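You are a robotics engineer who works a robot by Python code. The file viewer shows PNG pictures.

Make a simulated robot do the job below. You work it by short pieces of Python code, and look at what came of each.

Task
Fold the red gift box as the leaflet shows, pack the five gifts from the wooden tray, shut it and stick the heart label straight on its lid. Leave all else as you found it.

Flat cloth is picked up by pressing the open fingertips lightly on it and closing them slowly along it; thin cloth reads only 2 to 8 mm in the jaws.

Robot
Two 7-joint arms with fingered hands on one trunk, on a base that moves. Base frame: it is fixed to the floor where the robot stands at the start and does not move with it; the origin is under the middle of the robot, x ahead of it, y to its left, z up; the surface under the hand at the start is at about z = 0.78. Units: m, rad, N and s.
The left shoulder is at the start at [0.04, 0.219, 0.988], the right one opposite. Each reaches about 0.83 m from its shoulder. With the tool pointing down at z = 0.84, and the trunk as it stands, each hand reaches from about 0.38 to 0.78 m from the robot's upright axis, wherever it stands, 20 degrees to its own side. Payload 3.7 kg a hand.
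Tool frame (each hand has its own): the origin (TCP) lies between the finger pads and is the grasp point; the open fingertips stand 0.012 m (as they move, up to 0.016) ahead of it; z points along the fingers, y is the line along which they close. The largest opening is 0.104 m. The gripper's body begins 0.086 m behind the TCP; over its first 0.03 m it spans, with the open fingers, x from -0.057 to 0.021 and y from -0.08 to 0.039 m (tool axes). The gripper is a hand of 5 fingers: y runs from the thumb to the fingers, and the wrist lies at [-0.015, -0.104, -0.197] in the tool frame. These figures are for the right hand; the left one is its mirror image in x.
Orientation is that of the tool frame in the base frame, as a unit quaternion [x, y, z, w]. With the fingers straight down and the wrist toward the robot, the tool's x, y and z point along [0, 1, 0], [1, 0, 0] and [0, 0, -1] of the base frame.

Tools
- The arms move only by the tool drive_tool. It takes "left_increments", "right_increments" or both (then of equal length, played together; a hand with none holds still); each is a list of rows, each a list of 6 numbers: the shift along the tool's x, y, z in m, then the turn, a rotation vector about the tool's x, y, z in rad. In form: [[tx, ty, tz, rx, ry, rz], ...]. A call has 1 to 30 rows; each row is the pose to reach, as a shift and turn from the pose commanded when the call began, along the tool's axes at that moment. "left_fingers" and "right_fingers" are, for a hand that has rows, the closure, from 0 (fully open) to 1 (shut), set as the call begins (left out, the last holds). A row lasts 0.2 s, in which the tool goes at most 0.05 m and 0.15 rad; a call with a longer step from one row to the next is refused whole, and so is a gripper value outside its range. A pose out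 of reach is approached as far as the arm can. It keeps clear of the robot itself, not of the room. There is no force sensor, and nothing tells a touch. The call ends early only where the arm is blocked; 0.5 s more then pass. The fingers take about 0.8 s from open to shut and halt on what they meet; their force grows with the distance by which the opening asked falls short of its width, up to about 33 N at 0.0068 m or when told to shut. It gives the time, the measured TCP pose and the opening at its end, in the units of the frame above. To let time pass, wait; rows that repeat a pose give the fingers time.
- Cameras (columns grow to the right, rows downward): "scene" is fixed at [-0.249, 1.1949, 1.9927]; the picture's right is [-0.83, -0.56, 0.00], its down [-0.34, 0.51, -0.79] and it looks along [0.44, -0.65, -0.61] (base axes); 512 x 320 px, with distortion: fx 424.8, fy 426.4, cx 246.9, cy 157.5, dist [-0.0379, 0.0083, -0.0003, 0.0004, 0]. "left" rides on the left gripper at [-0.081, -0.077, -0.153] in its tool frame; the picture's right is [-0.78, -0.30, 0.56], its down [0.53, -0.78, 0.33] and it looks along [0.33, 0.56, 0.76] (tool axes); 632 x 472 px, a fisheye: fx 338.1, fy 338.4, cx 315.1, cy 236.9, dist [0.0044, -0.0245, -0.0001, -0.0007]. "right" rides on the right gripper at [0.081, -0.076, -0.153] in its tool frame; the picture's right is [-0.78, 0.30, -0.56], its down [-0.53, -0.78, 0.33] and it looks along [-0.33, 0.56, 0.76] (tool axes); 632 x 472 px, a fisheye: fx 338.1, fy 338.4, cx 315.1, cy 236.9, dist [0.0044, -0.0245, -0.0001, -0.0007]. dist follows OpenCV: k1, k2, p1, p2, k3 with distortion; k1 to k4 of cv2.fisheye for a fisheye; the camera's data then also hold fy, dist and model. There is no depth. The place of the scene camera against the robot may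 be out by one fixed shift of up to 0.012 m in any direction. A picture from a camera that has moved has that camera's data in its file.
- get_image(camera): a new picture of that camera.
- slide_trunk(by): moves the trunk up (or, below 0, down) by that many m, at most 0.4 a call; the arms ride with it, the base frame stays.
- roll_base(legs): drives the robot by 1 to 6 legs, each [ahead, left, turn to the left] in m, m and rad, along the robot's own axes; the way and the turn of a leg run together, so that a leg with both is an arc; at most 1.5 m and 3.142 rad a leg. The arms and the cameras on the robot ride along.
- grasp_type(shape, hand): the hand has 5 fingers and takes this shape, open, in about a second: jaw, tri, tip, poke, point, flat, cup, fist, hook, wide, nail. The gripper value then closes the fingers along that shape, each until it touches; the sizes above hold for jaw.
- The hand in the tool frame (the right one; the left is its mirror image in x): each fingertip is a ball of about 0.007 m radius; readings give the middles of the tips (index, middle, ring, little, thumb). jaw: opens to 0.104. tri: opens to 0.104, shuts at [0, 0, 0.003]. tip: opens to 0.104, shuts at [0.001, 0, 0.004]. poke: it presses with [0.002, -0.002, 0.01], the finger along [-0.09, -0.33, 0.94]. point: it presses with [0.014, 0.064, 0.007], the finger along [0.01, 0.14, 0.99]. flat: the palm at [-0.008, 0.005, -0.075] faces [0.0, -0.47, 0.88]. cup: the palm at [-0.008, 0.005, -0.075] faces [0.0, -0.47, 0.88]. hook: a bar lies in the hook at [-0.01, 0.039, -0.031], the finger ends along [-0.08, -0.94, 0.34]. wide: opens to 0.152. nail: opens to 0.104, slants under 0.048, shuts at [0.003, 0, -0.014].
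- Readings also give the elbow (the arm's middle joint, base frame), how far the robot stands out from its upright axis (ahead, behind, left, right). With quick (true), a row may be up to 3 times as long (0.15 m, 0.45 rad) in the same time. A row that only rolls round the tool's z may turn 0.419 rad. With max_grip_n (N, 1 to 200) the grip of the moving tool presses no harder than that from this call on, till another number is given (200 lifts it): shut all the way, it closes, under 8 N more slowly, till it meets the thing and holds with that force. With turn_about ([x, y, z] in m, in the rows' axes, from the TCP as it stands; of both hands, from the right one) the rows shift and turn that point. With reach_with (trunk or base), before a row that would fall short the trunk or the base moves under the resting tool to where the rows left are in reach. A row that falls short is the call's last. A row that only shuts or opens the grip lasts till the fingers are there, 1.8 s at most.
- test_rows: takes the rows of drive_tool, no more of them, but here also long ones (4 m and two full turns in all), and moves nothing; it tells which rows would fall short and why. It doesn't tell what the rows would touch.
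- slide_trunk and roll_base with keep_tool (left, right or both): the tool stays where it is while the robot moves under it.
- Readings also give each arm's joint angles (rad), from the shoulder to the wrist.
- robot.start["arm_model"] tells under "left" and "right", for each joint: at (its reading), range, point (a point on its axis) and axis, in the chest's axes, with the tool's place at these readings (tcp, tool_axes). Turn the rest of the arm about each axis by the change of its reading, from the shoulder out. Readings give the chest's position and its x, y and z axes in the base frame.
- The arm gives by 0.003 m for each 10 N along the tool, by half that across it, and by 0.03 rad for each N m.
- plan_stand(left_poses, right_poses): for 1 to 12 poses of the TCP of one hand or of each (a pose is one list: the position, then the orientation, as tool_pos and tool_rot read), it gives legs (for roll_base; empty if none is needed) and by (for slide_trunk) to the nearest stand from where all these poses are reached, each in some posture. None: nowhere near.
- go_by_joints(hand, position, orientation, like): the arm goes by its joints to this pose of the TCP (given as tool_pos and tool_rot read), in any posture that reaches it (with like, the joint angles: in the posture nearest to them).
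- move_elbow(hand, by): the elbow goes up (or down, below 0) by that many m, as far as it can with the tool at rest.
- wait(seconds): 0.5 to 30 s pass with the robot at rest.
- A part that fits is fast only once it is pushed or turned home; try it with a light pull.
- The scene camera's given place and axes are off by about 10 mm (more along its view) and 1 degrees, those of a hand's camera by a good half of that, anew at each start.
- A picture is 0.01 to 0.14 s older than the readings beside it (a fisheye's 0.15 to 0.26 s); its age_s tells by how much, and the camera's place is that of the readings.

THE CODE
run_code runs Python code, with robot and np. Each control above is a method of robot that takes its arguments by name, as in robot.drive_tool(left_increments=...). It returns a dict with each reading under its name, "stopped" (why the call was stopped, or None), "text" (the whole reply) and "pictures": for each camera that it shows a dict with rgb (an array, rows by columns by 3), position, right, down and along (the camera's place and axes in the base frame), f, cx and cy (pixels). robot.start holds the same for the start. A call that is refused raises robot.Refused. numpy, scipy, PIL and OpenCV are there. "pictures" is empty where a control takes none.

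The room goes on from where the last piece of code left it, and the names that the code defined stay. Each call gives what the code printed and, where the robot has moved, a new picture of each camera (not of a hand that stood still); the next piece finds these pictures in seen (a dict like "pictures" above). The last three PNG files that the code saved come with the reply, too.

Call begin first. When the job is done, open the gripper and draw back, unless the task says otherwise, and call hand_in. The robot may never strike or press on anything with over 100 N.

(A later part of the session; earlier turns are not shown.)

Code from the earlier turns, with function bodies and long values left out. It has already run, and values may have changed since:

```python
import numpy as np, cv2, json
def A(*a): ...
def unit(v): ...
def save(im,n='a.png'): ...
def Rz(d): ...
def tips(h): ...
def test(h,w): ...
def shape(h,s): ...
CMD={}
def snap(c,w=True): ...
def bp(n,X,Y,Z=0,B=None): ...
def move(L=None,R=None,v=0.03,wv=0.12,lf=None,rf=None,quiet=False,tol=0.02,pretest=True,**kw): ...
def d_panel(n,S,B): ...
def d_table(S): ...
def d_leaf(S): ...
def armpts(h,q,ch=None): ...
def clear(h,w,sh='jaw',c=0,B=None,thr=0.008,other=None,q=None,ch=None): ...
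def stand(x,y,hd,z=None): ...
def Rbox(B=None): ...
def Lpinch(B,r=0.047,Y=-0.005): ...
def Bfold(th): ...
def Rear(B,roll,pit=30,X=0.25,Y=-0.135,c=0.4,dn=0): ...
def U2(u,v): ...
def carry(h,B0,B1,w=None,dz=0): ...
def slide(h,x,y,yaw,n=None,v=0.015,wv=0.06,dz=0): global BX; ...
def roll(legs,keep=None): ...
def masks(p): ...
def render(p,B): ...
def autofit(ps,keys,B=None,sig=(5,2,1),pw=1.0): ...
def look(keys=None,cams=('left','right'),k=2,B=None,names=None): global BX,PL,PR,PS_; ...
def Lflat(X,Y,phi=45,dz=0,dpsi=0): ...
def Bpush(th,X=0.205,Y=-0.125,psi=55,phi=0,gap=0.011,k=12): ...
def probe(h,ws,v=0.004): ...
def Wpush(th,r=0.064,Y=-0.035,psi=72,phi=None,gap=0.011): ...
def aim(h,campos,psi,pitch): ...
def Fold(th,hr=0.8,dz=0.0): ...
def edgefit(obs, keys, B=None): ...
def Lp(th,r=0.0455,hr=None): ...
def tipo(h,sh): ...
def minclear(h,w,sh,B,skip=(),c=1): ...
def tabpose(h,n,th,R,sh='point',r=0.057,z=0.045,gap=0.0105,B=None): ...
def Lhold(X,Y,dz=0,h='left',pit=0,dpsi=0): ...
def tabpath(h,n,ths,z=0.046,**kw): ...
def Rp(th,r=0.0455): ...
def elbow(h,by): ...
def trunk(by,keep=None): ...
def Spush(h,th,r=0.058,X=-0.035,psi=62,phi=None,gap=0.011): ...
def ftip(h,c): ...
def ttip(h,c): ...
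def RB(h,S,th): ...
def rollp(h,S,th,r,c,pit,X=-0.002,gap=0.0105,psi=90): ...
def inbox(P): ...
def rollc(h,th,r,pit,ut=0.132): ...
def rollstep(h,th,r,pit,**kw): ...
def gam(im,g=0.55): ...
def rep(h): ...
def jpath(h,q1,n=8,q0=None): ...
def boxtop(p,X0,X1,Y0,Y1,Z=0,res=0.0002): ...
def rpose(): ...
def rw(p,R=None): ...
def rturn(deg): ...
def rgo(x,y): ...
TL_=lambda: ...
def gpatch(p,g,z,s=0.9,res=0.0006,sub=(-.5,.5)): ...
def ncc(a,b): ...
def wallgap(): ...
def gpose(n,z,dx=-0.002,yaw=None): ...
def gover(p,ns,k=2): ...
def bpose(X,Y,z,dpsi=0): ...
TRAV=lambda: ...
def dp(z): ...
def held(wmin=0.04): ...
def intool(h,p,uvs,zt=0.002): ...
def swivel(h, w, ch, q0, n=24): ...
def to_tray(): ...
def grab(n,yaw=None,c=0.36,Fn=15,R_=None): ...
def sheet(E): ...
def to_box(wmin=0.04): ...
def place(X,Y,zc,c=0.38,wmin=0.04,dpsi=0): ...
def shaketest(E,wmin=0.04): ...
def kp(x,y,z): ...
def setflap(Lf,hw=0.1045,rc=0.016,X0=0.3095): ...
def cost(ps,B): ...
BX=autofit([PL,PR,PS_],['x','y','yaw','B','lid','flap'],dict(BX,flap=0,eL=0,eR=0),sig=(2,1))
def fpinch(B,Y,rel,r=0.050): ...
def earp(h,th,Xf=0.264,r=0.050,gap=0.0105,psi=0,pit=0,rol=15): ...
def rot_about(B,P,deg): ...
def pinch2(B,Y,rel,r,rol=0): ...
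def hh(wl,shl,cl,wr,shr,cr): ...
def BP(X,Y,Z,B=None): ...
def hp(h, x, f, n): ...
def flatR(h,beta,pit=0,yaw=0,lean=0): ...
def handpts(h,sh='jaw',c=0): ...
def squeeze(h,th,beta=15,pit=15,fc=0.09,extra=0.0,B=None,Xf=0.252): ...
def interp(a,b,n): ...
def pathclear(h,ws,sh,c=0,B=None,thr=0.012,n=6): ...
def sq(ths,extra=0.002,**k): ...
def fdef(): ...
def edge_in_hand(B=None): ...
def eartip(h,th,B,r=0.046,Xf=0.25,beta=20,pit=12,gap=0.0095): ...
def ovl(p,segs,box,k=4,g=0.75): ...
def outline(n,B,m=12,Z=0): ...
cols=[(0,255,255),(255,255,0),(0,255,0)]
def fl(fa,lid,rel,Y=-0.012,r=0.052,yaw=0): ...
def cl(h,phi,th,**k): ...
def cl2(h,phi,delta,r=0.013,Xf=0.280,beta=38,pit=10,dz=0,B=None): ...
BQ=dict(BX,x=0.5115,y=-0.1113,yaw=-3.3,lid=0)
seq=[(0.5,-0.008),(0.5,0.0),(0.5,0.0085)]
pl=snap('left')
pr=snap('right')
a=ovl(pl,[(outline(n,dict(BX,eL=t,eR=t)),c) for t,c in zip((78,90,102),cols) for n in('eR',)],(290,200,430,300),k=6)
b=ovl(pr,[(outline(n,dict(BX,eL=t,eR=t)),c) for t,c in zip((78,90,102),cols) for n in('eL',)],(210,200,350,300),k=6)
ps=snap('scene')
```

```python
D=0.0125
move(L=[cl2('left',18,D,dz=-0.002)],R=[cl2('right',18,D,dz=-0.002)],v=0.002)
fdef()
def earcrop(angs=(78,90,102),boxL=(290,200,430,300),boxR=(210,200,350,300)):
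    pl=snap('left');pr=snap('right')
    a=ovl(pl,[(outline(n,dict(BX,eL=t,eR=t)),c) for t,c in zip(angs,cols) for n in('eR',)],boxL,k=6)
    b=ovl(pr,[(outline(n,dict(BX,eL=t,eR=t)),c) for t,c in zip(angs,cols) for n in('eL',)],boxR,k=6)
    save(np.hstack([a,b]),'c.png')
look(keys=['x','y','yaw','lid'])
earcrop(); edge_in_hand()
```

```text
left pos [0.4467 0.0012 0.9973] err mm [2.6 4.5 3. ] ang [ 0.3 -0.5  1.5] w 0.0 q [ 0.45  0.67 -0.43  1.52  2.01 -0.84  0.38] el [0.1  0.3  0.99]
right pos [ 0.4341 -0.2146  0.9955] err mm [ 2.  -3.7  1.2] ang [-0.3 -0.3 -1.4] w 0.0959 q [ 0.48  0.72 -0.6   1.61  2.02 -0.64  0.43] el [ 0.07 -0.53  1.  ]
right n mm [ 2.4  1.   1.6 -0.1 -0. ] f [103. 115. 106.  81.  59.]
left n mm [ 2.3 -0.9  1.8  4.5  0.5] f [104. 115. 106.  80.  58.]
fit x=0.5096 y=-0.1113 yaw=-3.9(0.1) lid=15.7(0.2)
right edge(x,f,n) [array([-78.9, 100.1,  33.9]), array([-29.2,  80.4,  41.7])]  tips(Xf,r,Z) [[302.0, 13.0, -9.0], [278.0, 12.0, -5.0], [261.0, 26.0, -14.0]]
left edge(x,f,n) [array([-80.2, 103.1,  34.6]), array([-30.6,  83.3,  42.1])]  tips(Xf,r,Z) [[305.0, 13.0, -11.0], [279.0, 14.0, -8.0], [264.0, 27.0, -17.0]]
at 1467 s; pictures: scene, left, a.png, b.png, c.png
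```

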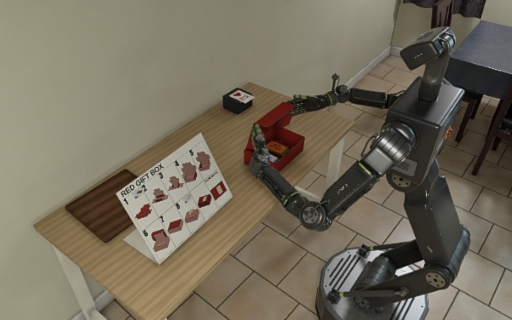

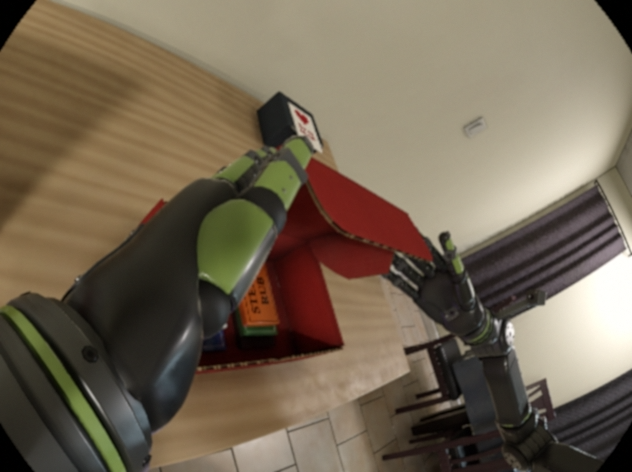

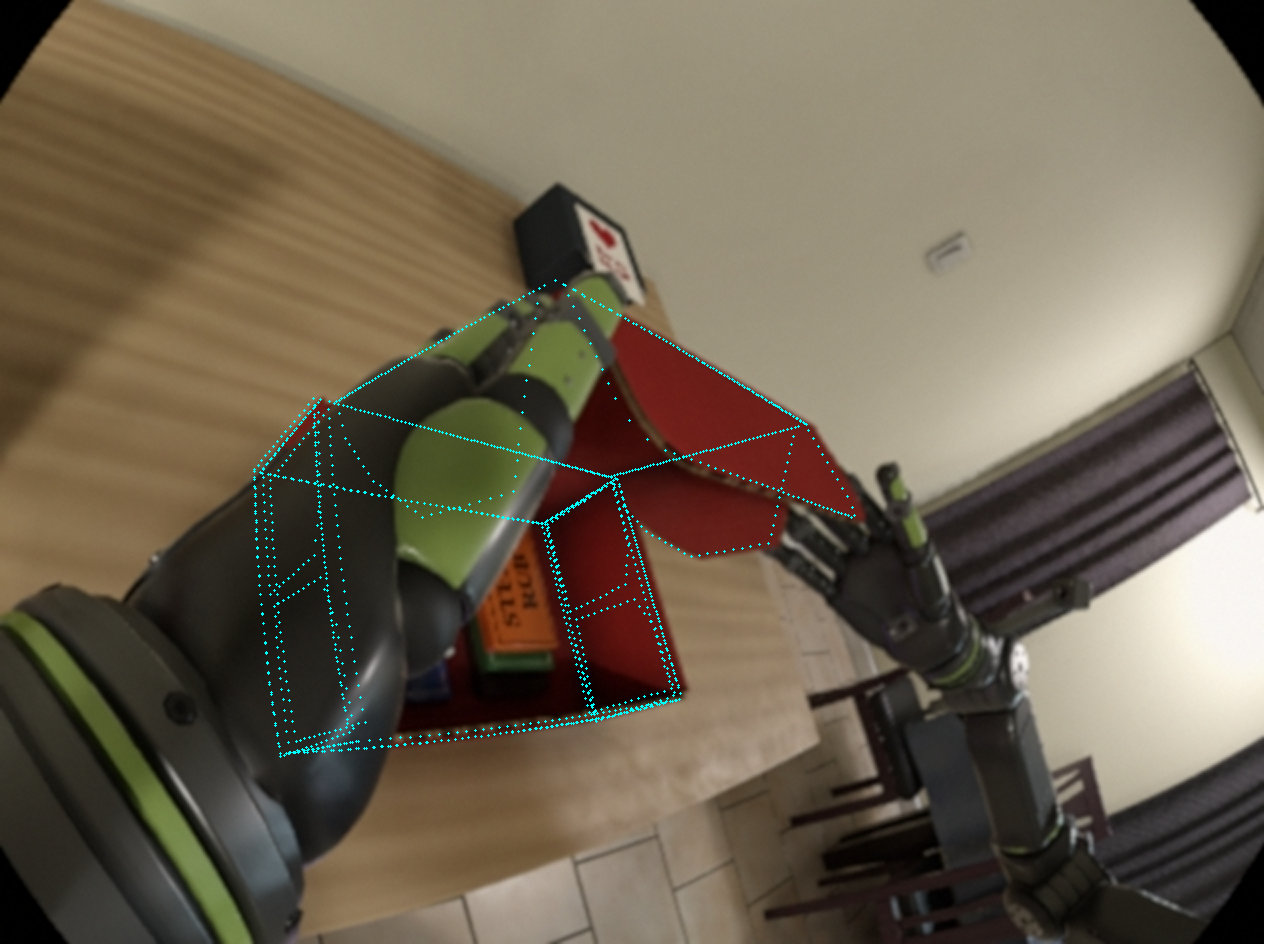

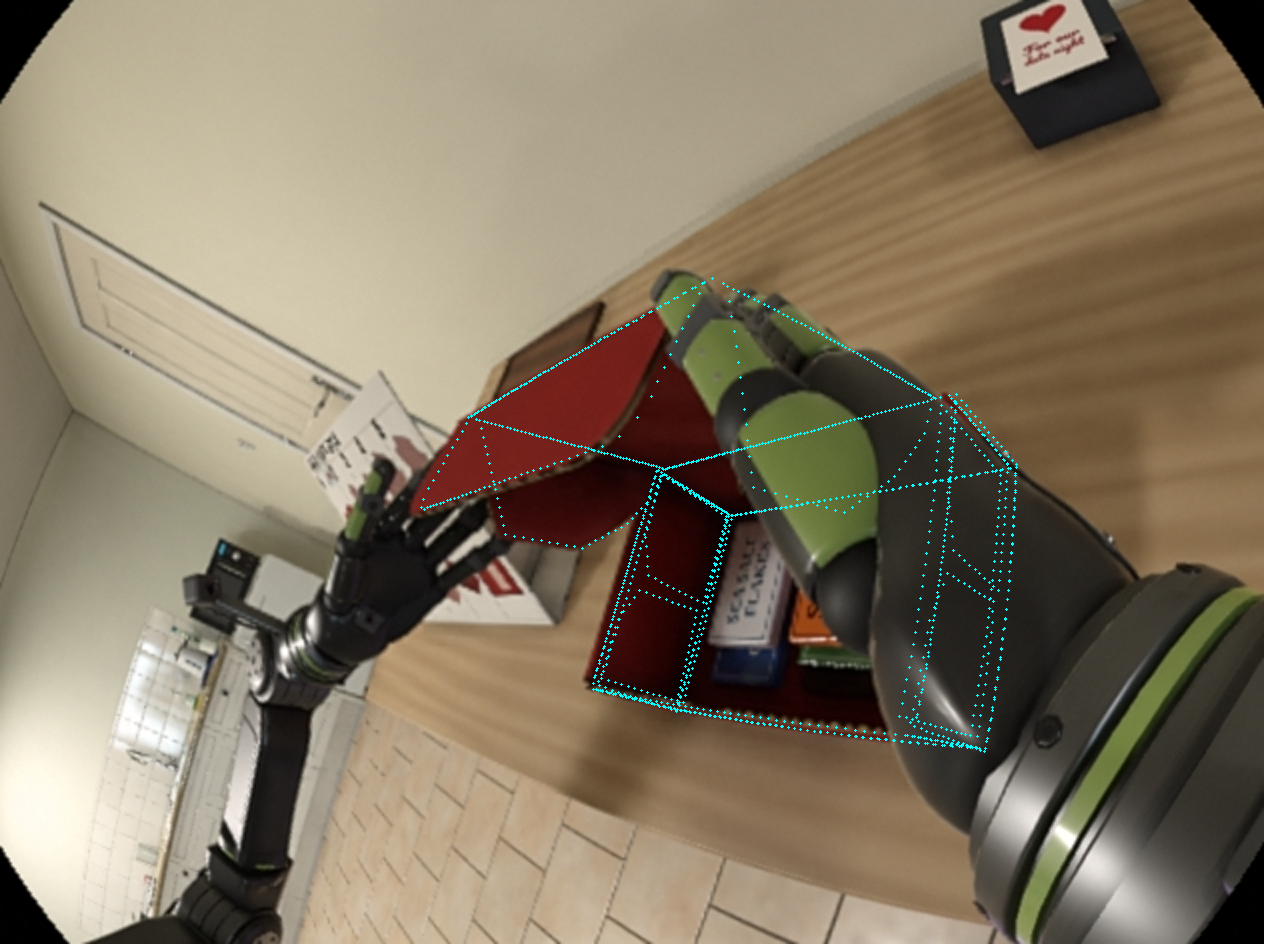

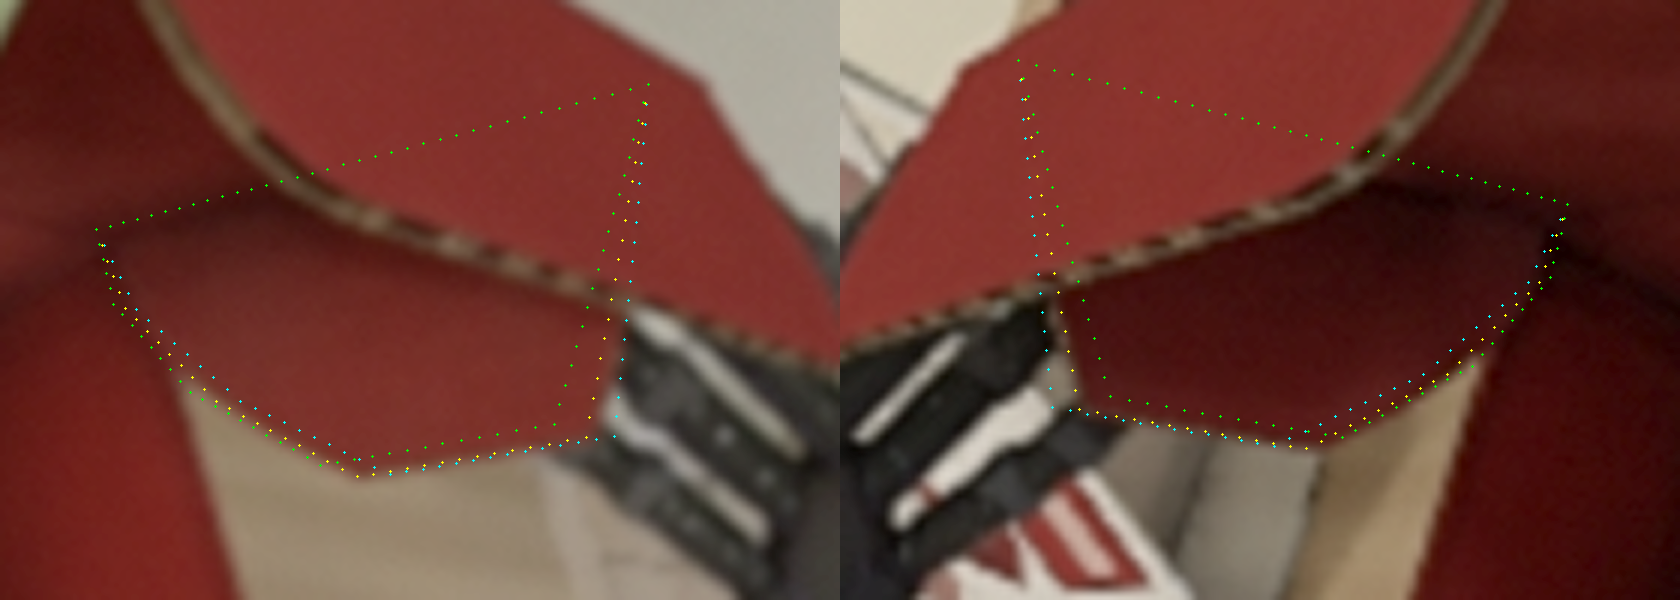

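```python
BQ=dict(BQ,x=0.5105)
phs=list(range(20,43,2))
move(L=[cl2('left',ph,D,dz=-0.002) for ph in phs],R=[cl2('right',ph,D,dz=-0.002) for ph in phs],v=0.004)
fdef()
BX.update(lid=40,eL=93,eR=93)
look(keys=['x','y','yaw','lid'])
edge_in_hand()
```

```text
left pos [ 0.4022 -0.0002  0.9657] err mm [1.3 0.6 1.1] ang [0.1 0.1 0.1] w 0.0 q [ 0.28  0.7  -0.39  1.62  2.03 -0.82  0.31] el [0.07 0.31 0.98]
right pos [ 0.3892 -0.2087  0.9644] err mm [ 0.3 -0.3 -0.2] ang [-0.1  0.1 -0.1] w 0.0959 q [ 0.32  0.74 -0.55  1.7   2.05 -0.62  0.34] el [ 0.04 -0.53  0.99]
right n mm [ 2.4 -0.3  1.6 -0.1 -0. ] f [103. 115. 106.  81.  59.]
left n mm [2.3 1.9 1.8 4.5 0.5] f [104. 115. 106.  80.  58.]
fit x=0.5105 y=-0.1138 yaw=-3.8(0.2) lid=23.4(0.2)
right edge(x,f,n) [array([-55. , 121.3,  -1.2]), array([-8.7, 96.7, 11.5])]  tips(Xf,r,Z) [[291.0, 49.0, -2.0], [267.0, 53.0, 3.0], [252.0, 69.0, -7.0]]
left edge(x,f,n) [array([-56.4, 125.4,   2.8]), array([-10. , 100.6,  15.2])]  tips(Xf,r,Z) [[293.0, 48.0, -7.0], [269.0, 52.0, -3.0], [255.0, 68.0, -12.0]]
at 1473 s; pictures: scene, right, left, a.png, b.png
```

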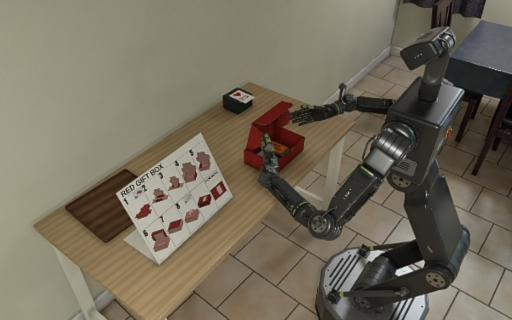

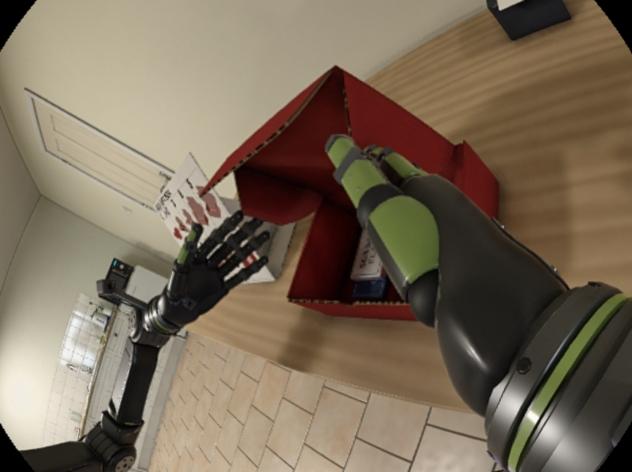

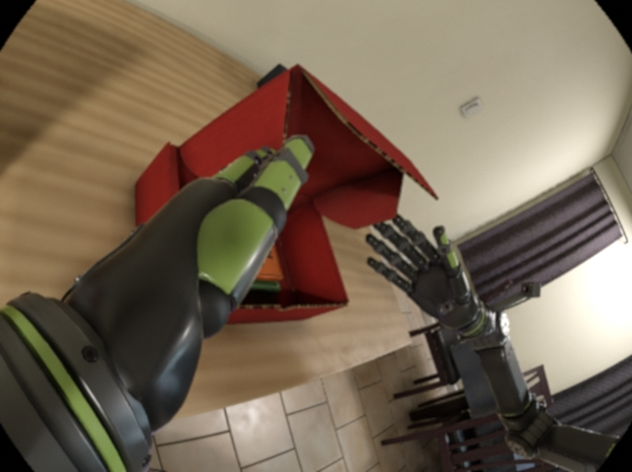

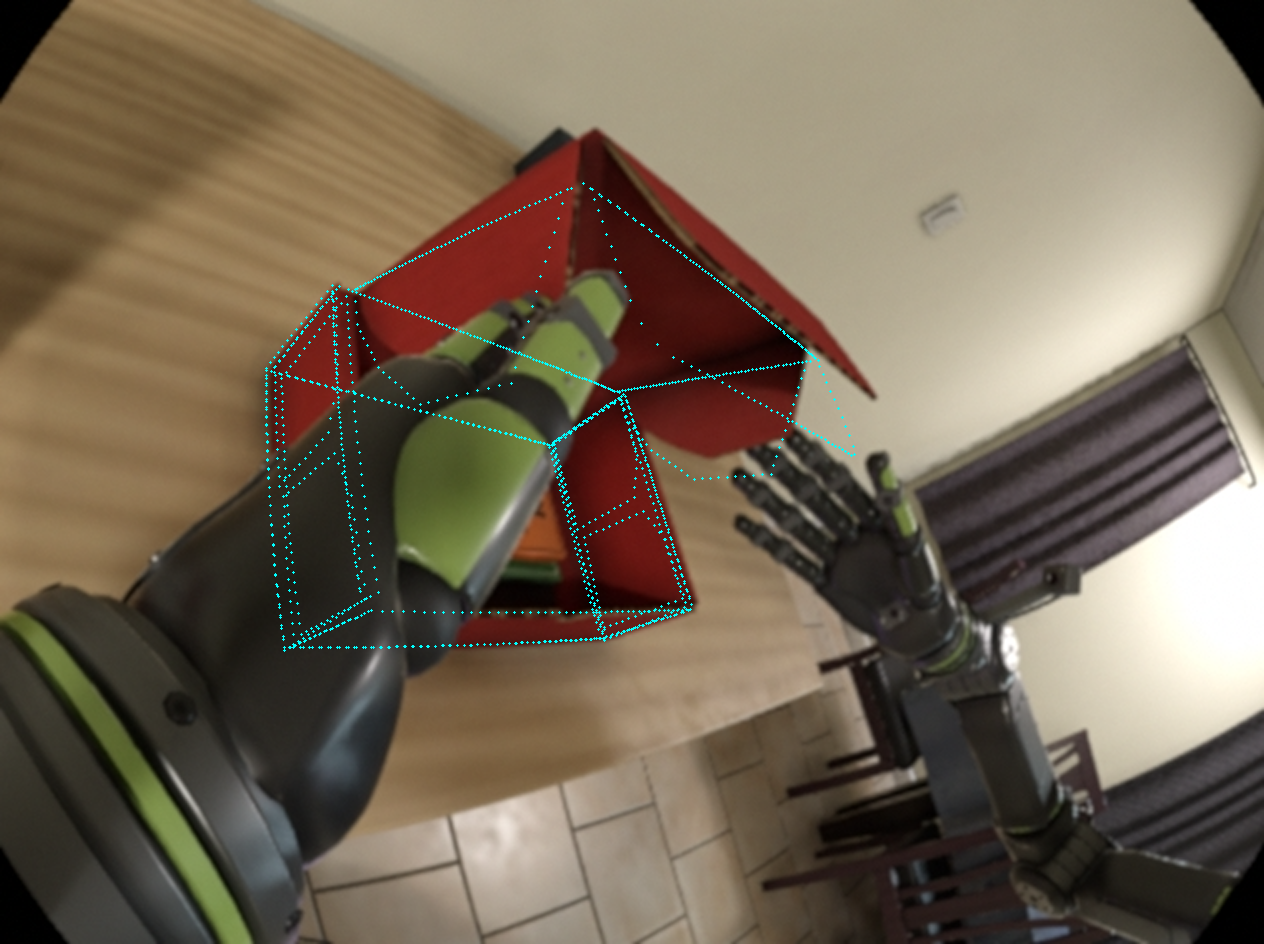

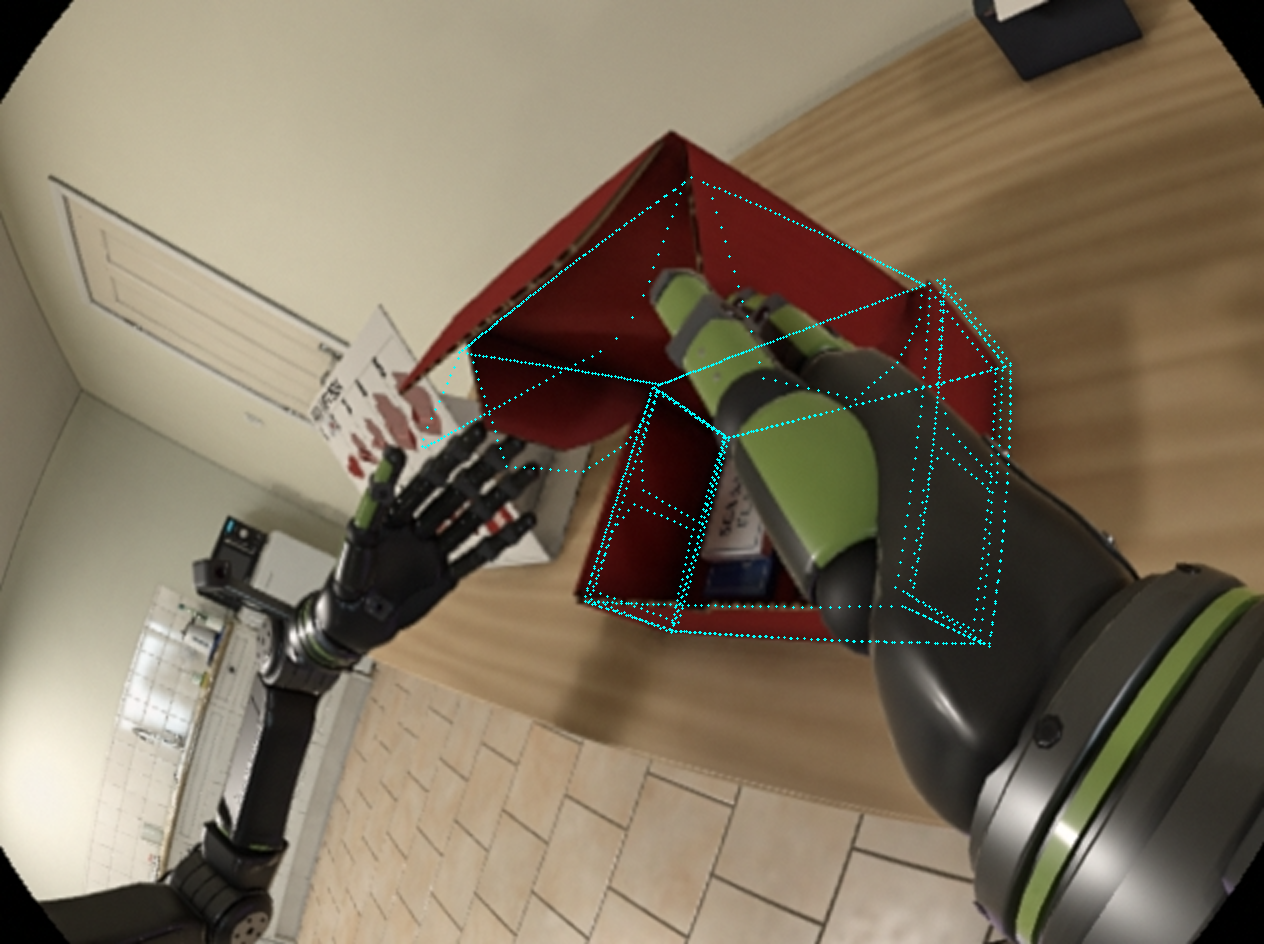

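```python
Rb=Rz(BX['yaw'])
move(L=[(CMD['left'][0]+Rb@A(0.0,0.035,0),CMD['left'][1]),(CMD['left'][0]+Rb@A(-0.02,0.06,0.04),CMD['left'][1])],R=[(CMD['right'][0]+Rb@A(0.0,-0.035,0),CMD['right'][1]),(CMD['right'][0]+Rb@A(-0.02,-0.06,0.04),CMD['right'][1])],v=0.008)
BX.update(lid=10,eL=75,eR=75,y=-0.1115)
look(keys=['x','y','yaw','lid'])
```

```text
left pos [0.3844 0.0609 1.0063] err mm [-0.5  0.5  1.7] ang [ 0.1 -0.  -0. ] w 0.0 q [ 0.21  0.85 -0.25  1.69  2.16 -0.9   0.33] el [0.04 0.35 1.01]
right pos [ 0.3645 -0.2668  1.0056] err mm [-0.4  0.2  1. ] ang [-0.   0.1 -0.1] w 0.0959 q [ 0.23  0.91 -0.41  1.8   2.19 -0.68  0.34] el [ 0.01 -0.57  1.02]
fit x=0.5072 y=-0.1094 yaw=-3.6(0.2) lid=10.2(0.2)
at 1476 s; pictures: scene, right, left, a.png, b.png
```

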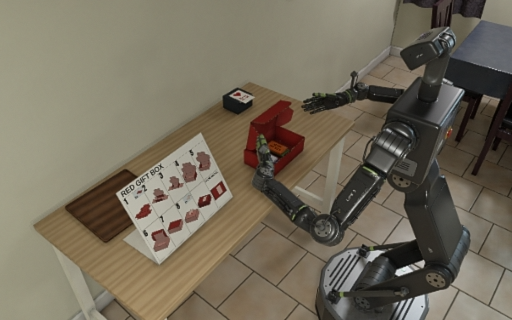

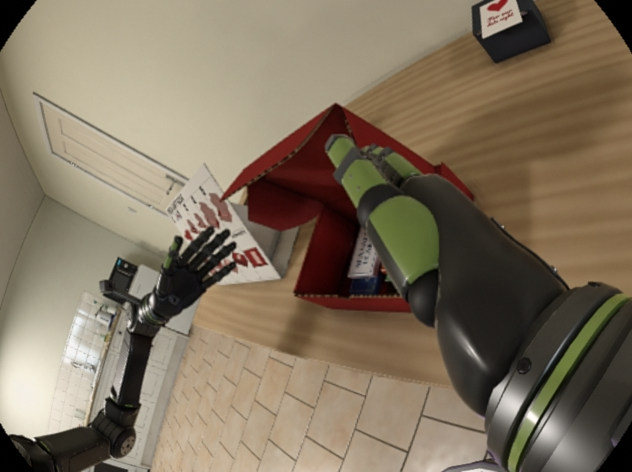

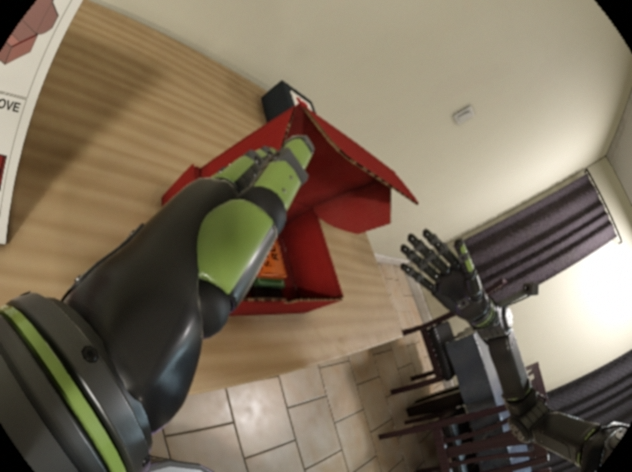

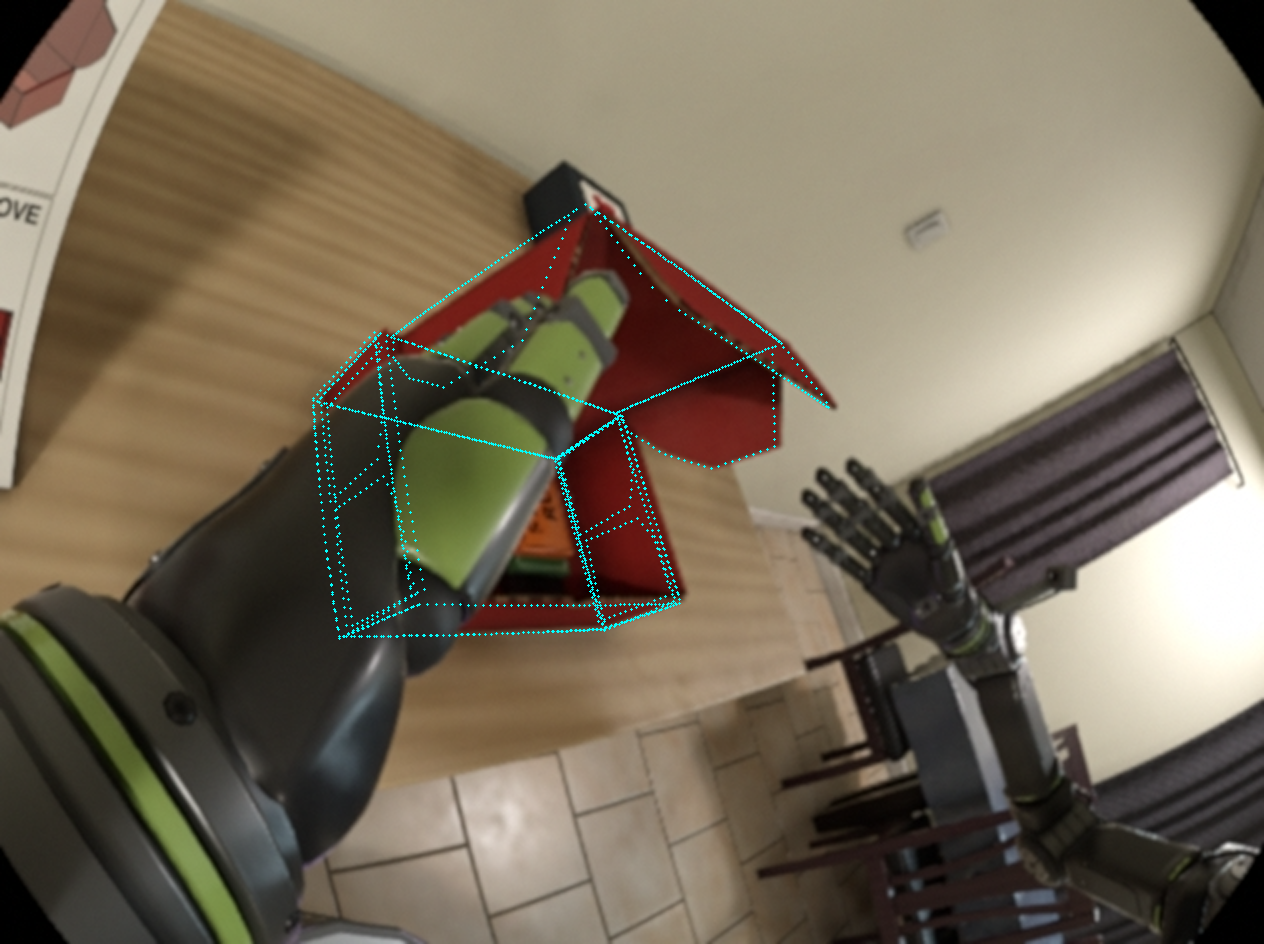

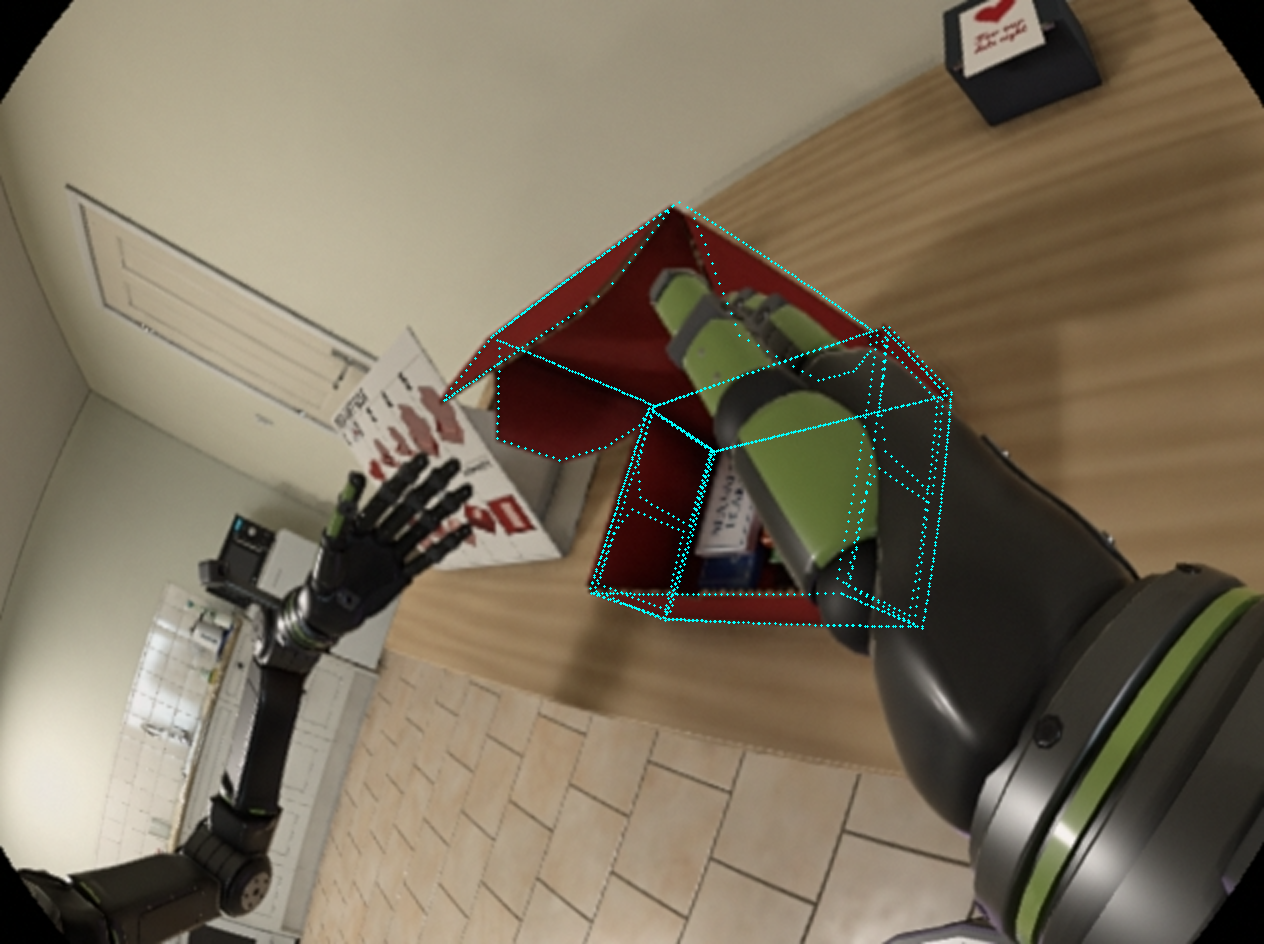

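```python
BX.update(x=0.5085,y=-0.1105)
BQ=dict(BX)
def tt(h,c):
    D=handpts(h,'tri',c); return D['i'][-1,:3],D['t'][-1,:3]
print(tt('right',0.5),handpts('right','tri',0.5)['i'][0])
def corner(h,phi,th=100,rol=30,r=0.040,Xt=0.265,Xi=0.285,Yi=0.085,gi=0.0095,gt=0.0095,B=None):
    B=dict(B or BQ,lid=phi); sg=1 if h=='left' else -1; n='eL' if h=='left' else 'eR'
    T=bp(n,Xt,sg*(0.1095+r),-gt,dict(B,**{n:th})); F=bp('lid',Xi,sg*Yi,-gi,B)
    d=np.linalg.norm(F-T)
    cs=np.linspace(0,1,201); c=cs[np.argmin([abs(np.linalg.norm(np.subtract(*tt(h,c)))-d) for c in cs])]
    i_,t_=tt(h,c)
    u=bp('lid',1,0,0,B)-bp('lid',0,0,0,B); out=Rz(B['yaw'])@A(0,sg,0)
    zdes=-u*np.cos(np.radians(rol))-out*np.sin(np.radians(rol))
    def fr(a,z):
        a=unit(a); z=unit(z-a*(a@z)); return np.c_[np.cross(a,z),a,z]
    R=fr(F-T,zdes)@fr(i_-t_,A(0,0,1)).T
    return (T-R@t_,R),c
for kw in (dict(rol=25),dict(rol=40),dict(rol=40,Xi=0.275),dict(rol=55),dict(rol=40,Yi=0.07)):
    print(kw)
    for phi in (10,58):
        w,c=corner('right',phi,**kw); wl_,_=corner('left',phi,**kw)
        print('  ',phi,round(c,2),np.round(w[0],3),np.round(w[1][:,2],2),clear('right',w,'tri',c,B=dict(BQ,lid=phi,eR=100,eL=100),thr=0.008),round(hh(wl_,'tri',c,w,'tri',c),3))
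```

```text
(array([0.006, 0.034, 0.007]), array([ 0.   , -0.033,  0.005])) [ 0.008  0.03  -0.075  0.009]
{'rol': 25}
   10 0.56 [ 0.547 -0.217  0.975] [ 0.29  0.47 -0.83] i-lid:0 i-flap:6 m-lid:7 t-eR:0 0.156
   58 0.56 [ 0.471 -0.212  0.911] [ 0.82  0.44 -0.37] i-lid:0 i-flap:6 m-lid:7 t-eR:0 0.156
{'rol': 40}
   10 0.56 [ 0.548 -0.218  0.974] [ 0.16  0.63 -0.76] i-lid:0 m-lid:8 t-eR:0 0.156
   58 0.56 [ 0.472 -0.213  0.911] [ 0.68  0.6  -0.42] i-lid:0 m-lid:8 t-eR:0 0.156
{'rol': 40, 'Xi': 0.275}
   10 0.58 [ 0.549 -0.218  0.97 ] [ 0.05  0.59 -0.81] i-lid:0 m-lid:6 t-eR:0 0.156
   58 0.58 [ 0.476 -0.213  0.908] [ 0.64  0.55 -0.53] i-lid:0 m-lid:6 t-eR:0 0.156
{'rol': 55}
   10 0.56 [ 0.549 -0.218  0.973] [ 0.03  0.77 -0.64] i-lid:0 m-lid:7 t-eR:0 0.156
   58 0.56 [ 0.473 -0.213  0.91 ] [ 0.51  0.74 -0.44] i-lid:0 m-lid:7 t-eR:0 0.156
{'rol': 40, 'Yi': 0.07}
   10 0.48 [ 0.55  -0.21   0.975] [ 0.06  0.56 -0.82] i-lid:0 t-eR:0 0.126
   58 0.48 [ 0.473 -0.205  0.912] [ 0.66  0.52 -0.53] i-lid:0 t-eR:0 0.126
at 1476 s; pictures: none, as the robot has not moved
```

```python
CO=dict(rol=35,Xi=0.283,Yi=0.083)
def cw(h,phi,out=0,back=0,up=0,th=100,**k):
    w,c=corner(h,phi,th=th,**dict(CO,**k)); sg=1 if h=='left' else -1
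    B=dict(BQ,lid=phi)
    u=bp('lid',1,0,0,B)-bp('lid',0,0,0,B); v=bp('lid',0,0,1,B)-bp('lid',0,0,0,B)
    return (w[0]+Rz(BQ['yaw'])@A(0,sg*out,0)-v*back+u*up,w[1])
cC=corner('right',10,**CO)[1]; print(cC)
W={}
for h in ('left','right'):
    W[h]=[cw(h,10,0.09,-0.02,0.08),cw(h,10,0.06,0.004,0.03),cw(h,10,0.03,0.004,0)]
    print(h,pathclear(h,W[h],'tri',cC-0.04,thr=0.006))
    print(test(h,W[h]+[cw(h,ph) for ph in (10,25,40,58)])[:200])
```

```text
0.555
left []
every row is in reach
left fingertips at the last pose, as now bent (base frame): [[0.483, -0.037, 1.006], [0.504, -0.029, 1.016], [0.515, -0.008, 1.013], [0.52, 0.022, 0.999], [0.439, -0.026, 0.978]]
right []
every row is in reach
right fingertips at the last pose, as now bent (base frame): [[0.474, -0.18, 1.005], [0.496, -0.189, 1.01], [0.503, -0.213, 1.012], [0.501, -0.245, 1.001], [0.429, -0.185, 0.977]
at 1476 s; pictures: scene
```

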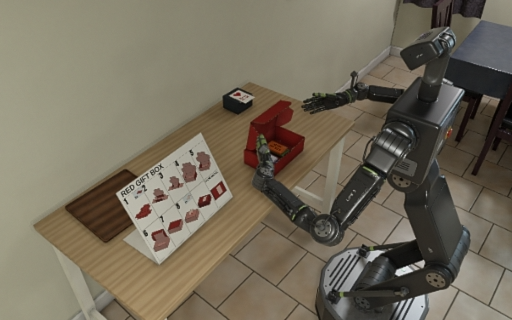

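```python
shape('left','tri'); shape('right','tri')
move(L=W['left'][:2],R=W['right'][:2],lf=cC,rf=cC,v=0.03)
move(L=W['left'][2:],R=W['right'][2:],v=0.01)
robot.wait(seconds=0.5)
look(keys=['x','y','yaw','lid'])
def tips_in(B=None):
    B=B or BX
    for h,n,sg in (('right','eR',-1),('left','eL',1)):
        T=tips(h)
        O=bp(n,0,sg*0.1095,0,B); M=np.c_[bp(n,1,sg*0.1095,0,B)-O,bp(n,0,sg*1.1095,0,B)-O,bp(n,0,sg*0.1095,1,B)-O]
        O2=bp('lid',0,0,0,B); M2=np.c_[bp('lid',1,0,0,B)-O2,bp('lid',0,1,0,B)-O2,bp('lid',0,0,1,B)-O2]
        print(h,'thumb in ear',np.round((T[4]-O)@M*1000),'index,middle in lid',np.round((T[:2]-O2)@M2*1000).tolist())
tips_in()
```

```text
left pos [0.5651 0.0487 1.0044] err mm [ 0.6 -0.7  0.2] ang [-0.1 -0.1 -0.1] w 0.0456 q [ 0.85  0.6  -0.51  1.25  1.58 -0.95 -0.34] el [0.19 0.28 1.05]
right pos [ 0.5434 -0.2753  1.005 ] err mm [-0.4  1.   0.8] ang [-0.1  0.1  0.1] w 0.0452 q [ 0.87  0.67 -0.69  1.38  1.55 -0.78 -0.15] el [ 0.15 -0.52  1.06]
left pos [0.5691 0.0188 0.9763] err mm [ 1.8 -0.4  1.7] ang [-0.4 -0.  -0.2] w 0.0456 q [ 0.83  0.55 -0.56  1.22  1.56 -0.87 -0.36] el [0.19 0.26 1.04]
right pos [ 0.5499 -0.2455  0.9751] err mm [-0.5  1.1  0.5] ang [-0.1  0.2  0. ] w 0.0452 q [ 0.85  0.59 -0.72  1.33  1.5  -0.72 -0.16] el [ 0.16 -0.5   1.05]
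fit x=0.5119 y=-0.1105 yaw=-3.4(0.1) lid=11.9(0.1)
right thumb in ear [267.  46. -24.] index,middle in lid [[285.0, -112.0, -12.0], [277.0, -126.0, -20.0]]
left thumb in ear [269.  44. -23.] index,middle in lid [[288.0, 113.0, -14.0], [279.0, 126.0, -22.0]]
at 1484 s; pictures: scene, right, left, a.png, b.png
```

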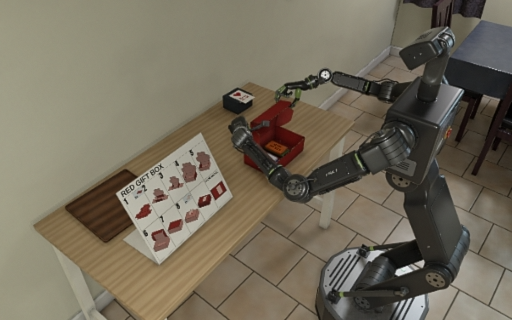

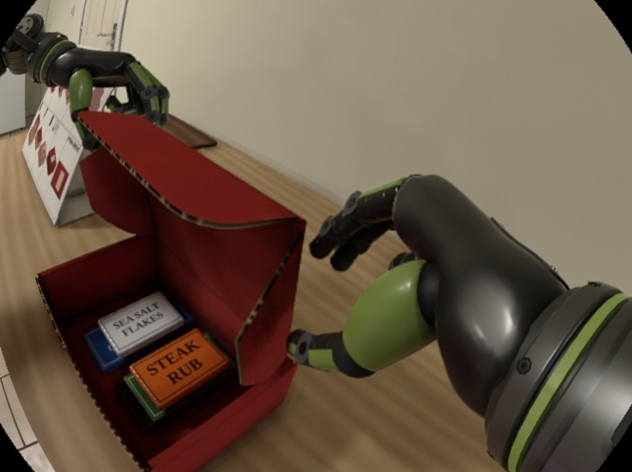

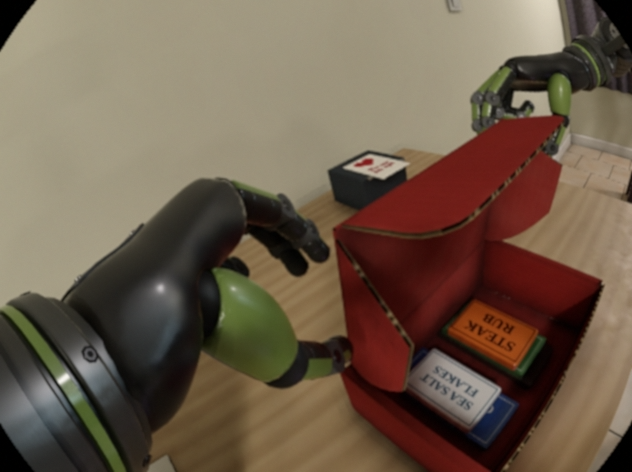

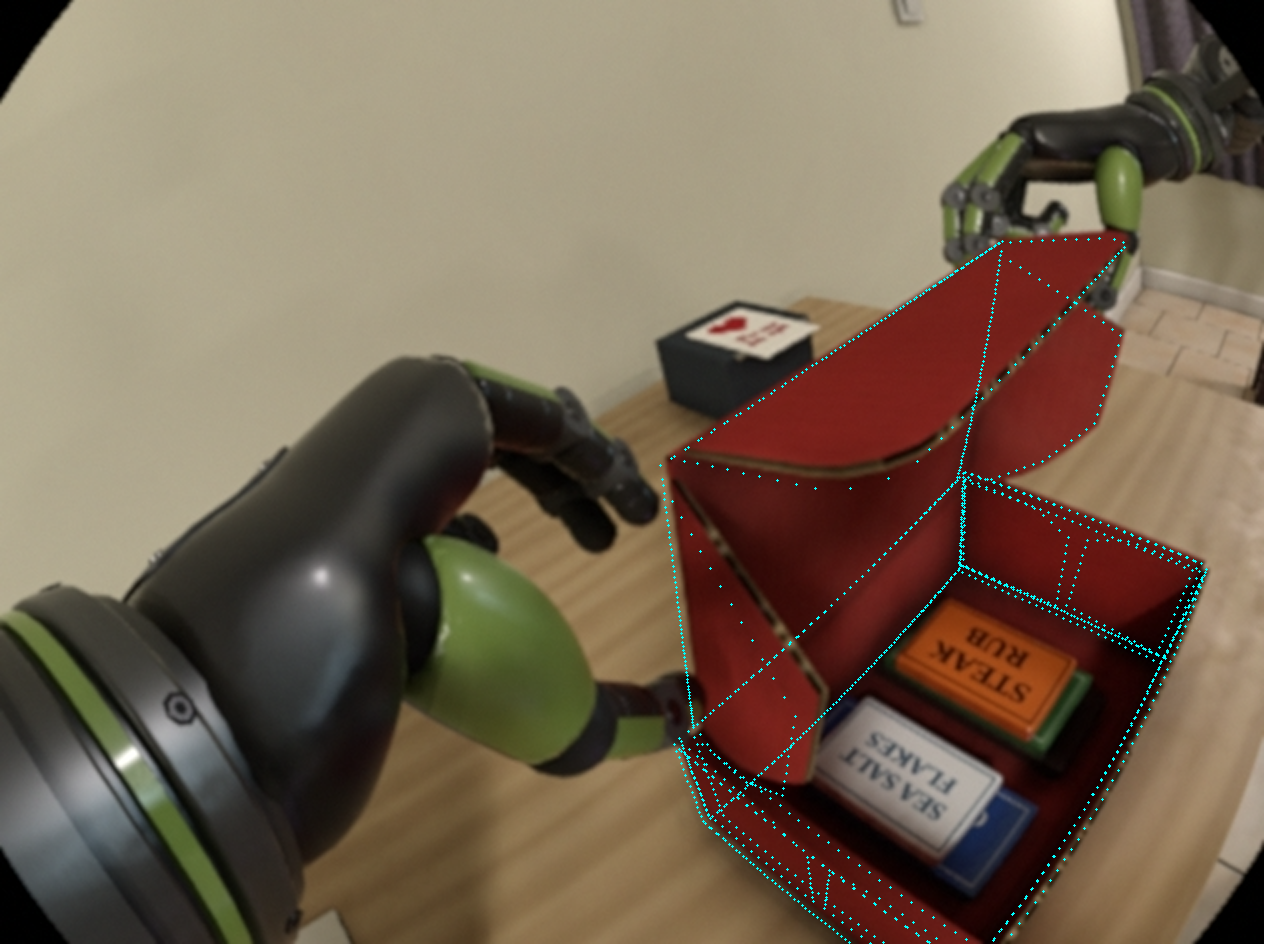

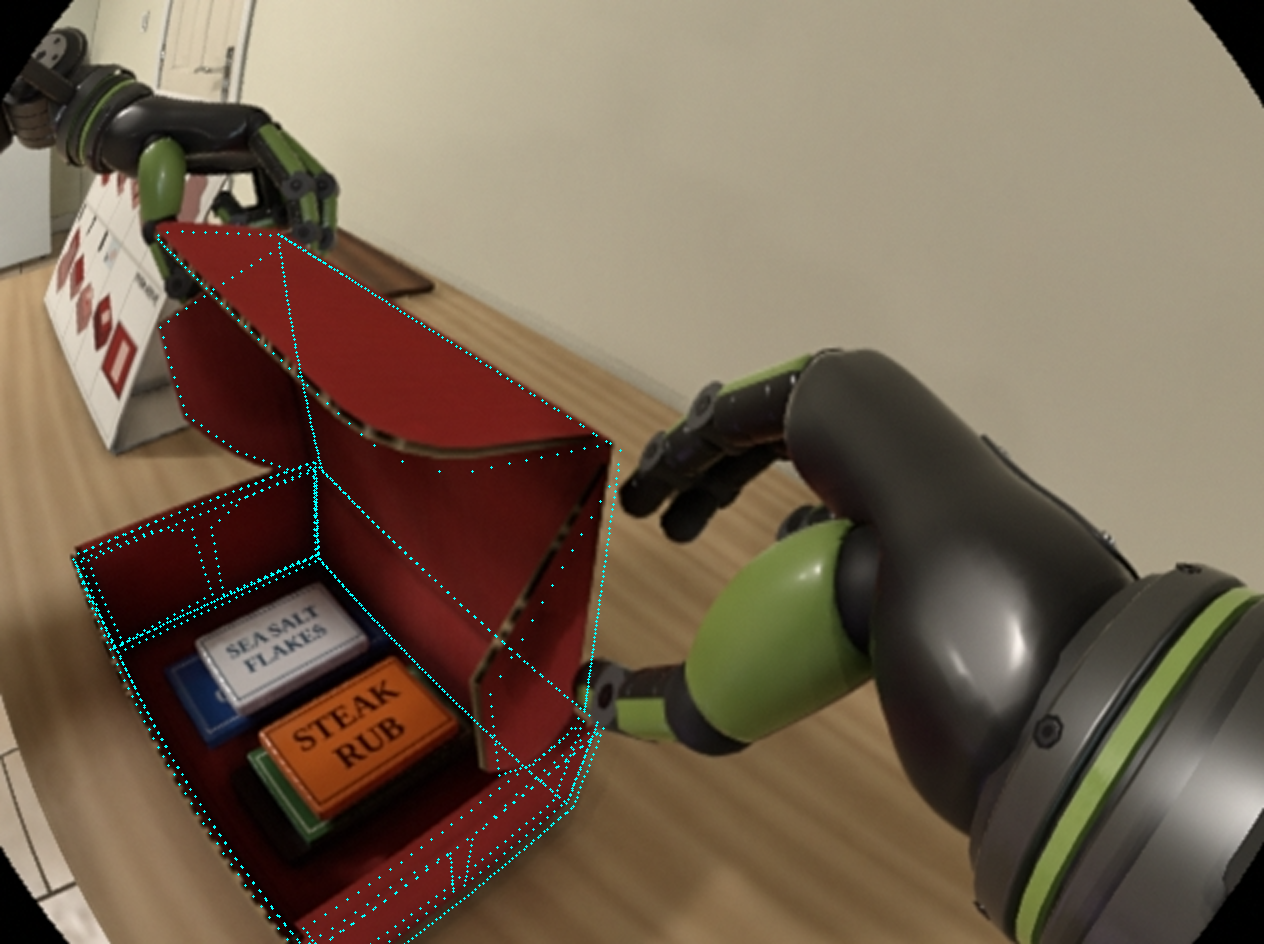

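```python
BQ=dict(BQ,x=0.510,y=-0.1105,yaw=-3.4)
move(L=[cw('left',10,0,0.004)],R=[cw('right',10,0,0.004)],v=0.004)
phs=[12,14,16,18,20,22]
move(L=[cw('left',ph,up=-0.001) for ph in phs],R=[cw('right',ph,up=-0.001) for ph in phs],v=0.004)
BX.update(lid=21,eL=98,eR=98)
look(keys=['x','y','yaw','lid'])
tips_in()
```

```text
left pos [ 0.5672 -0.0096  0.9754] err mm [0.7 0.9 0.8] ang [-0.  -0.1 -0.3] w 0.0462 q [ 0.83  0.51 -0.59  1.25  1.5  -0.83 -0.29] el [0.2  0.25 1.04]
right pos [ 0.5556 -0.2164  0.9739] err mm [ 1.4  0.1 -0.7] ang [-0.2  0.2  0.1] w 0.0463 q [ 0.87  0.54 -0.76  1.33  1.42 -0.7  -0.09] el [ 0.17 -0.48  1.04]
left pos [ 0.5406 -0.0083  0.9643] err mm [1.3 0.6 0.8] ang [ 0.2  0.  -0.3] w 0.0475 q [ 0.64  0.56 -0.52  1.45  1.5  -0.66 -0.45] el [0.15 0.27 1.  ]
right pos [ 0.5274 -0.2153  0.9627] err mm [ 0.3 -0.4 -0.8] ang [-0.2  0.1  0.1] w 0.0473 q [ 0.7   0.61 -0.72  1.52  1.36 -0.49 -0.19] el [ 0.13 -0.5   1.02]
fit x=0.5106 y=-0.1112 yaw=-3.6(0.1) lid=20.9(0.1)
right thumb in ear [264.  43. -10.] index,middle in lid [[285.0, -82.0, -5.0], [277.0, -95.0, -13.0]]
left thumb in ear [265.  43. -12.] index,middle in lid [[287.0, 84.0, -6.0], [278.0, 98.0, -14.0]]
at 1490 s; pictures: scene, right, left, a.png, b.png
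```

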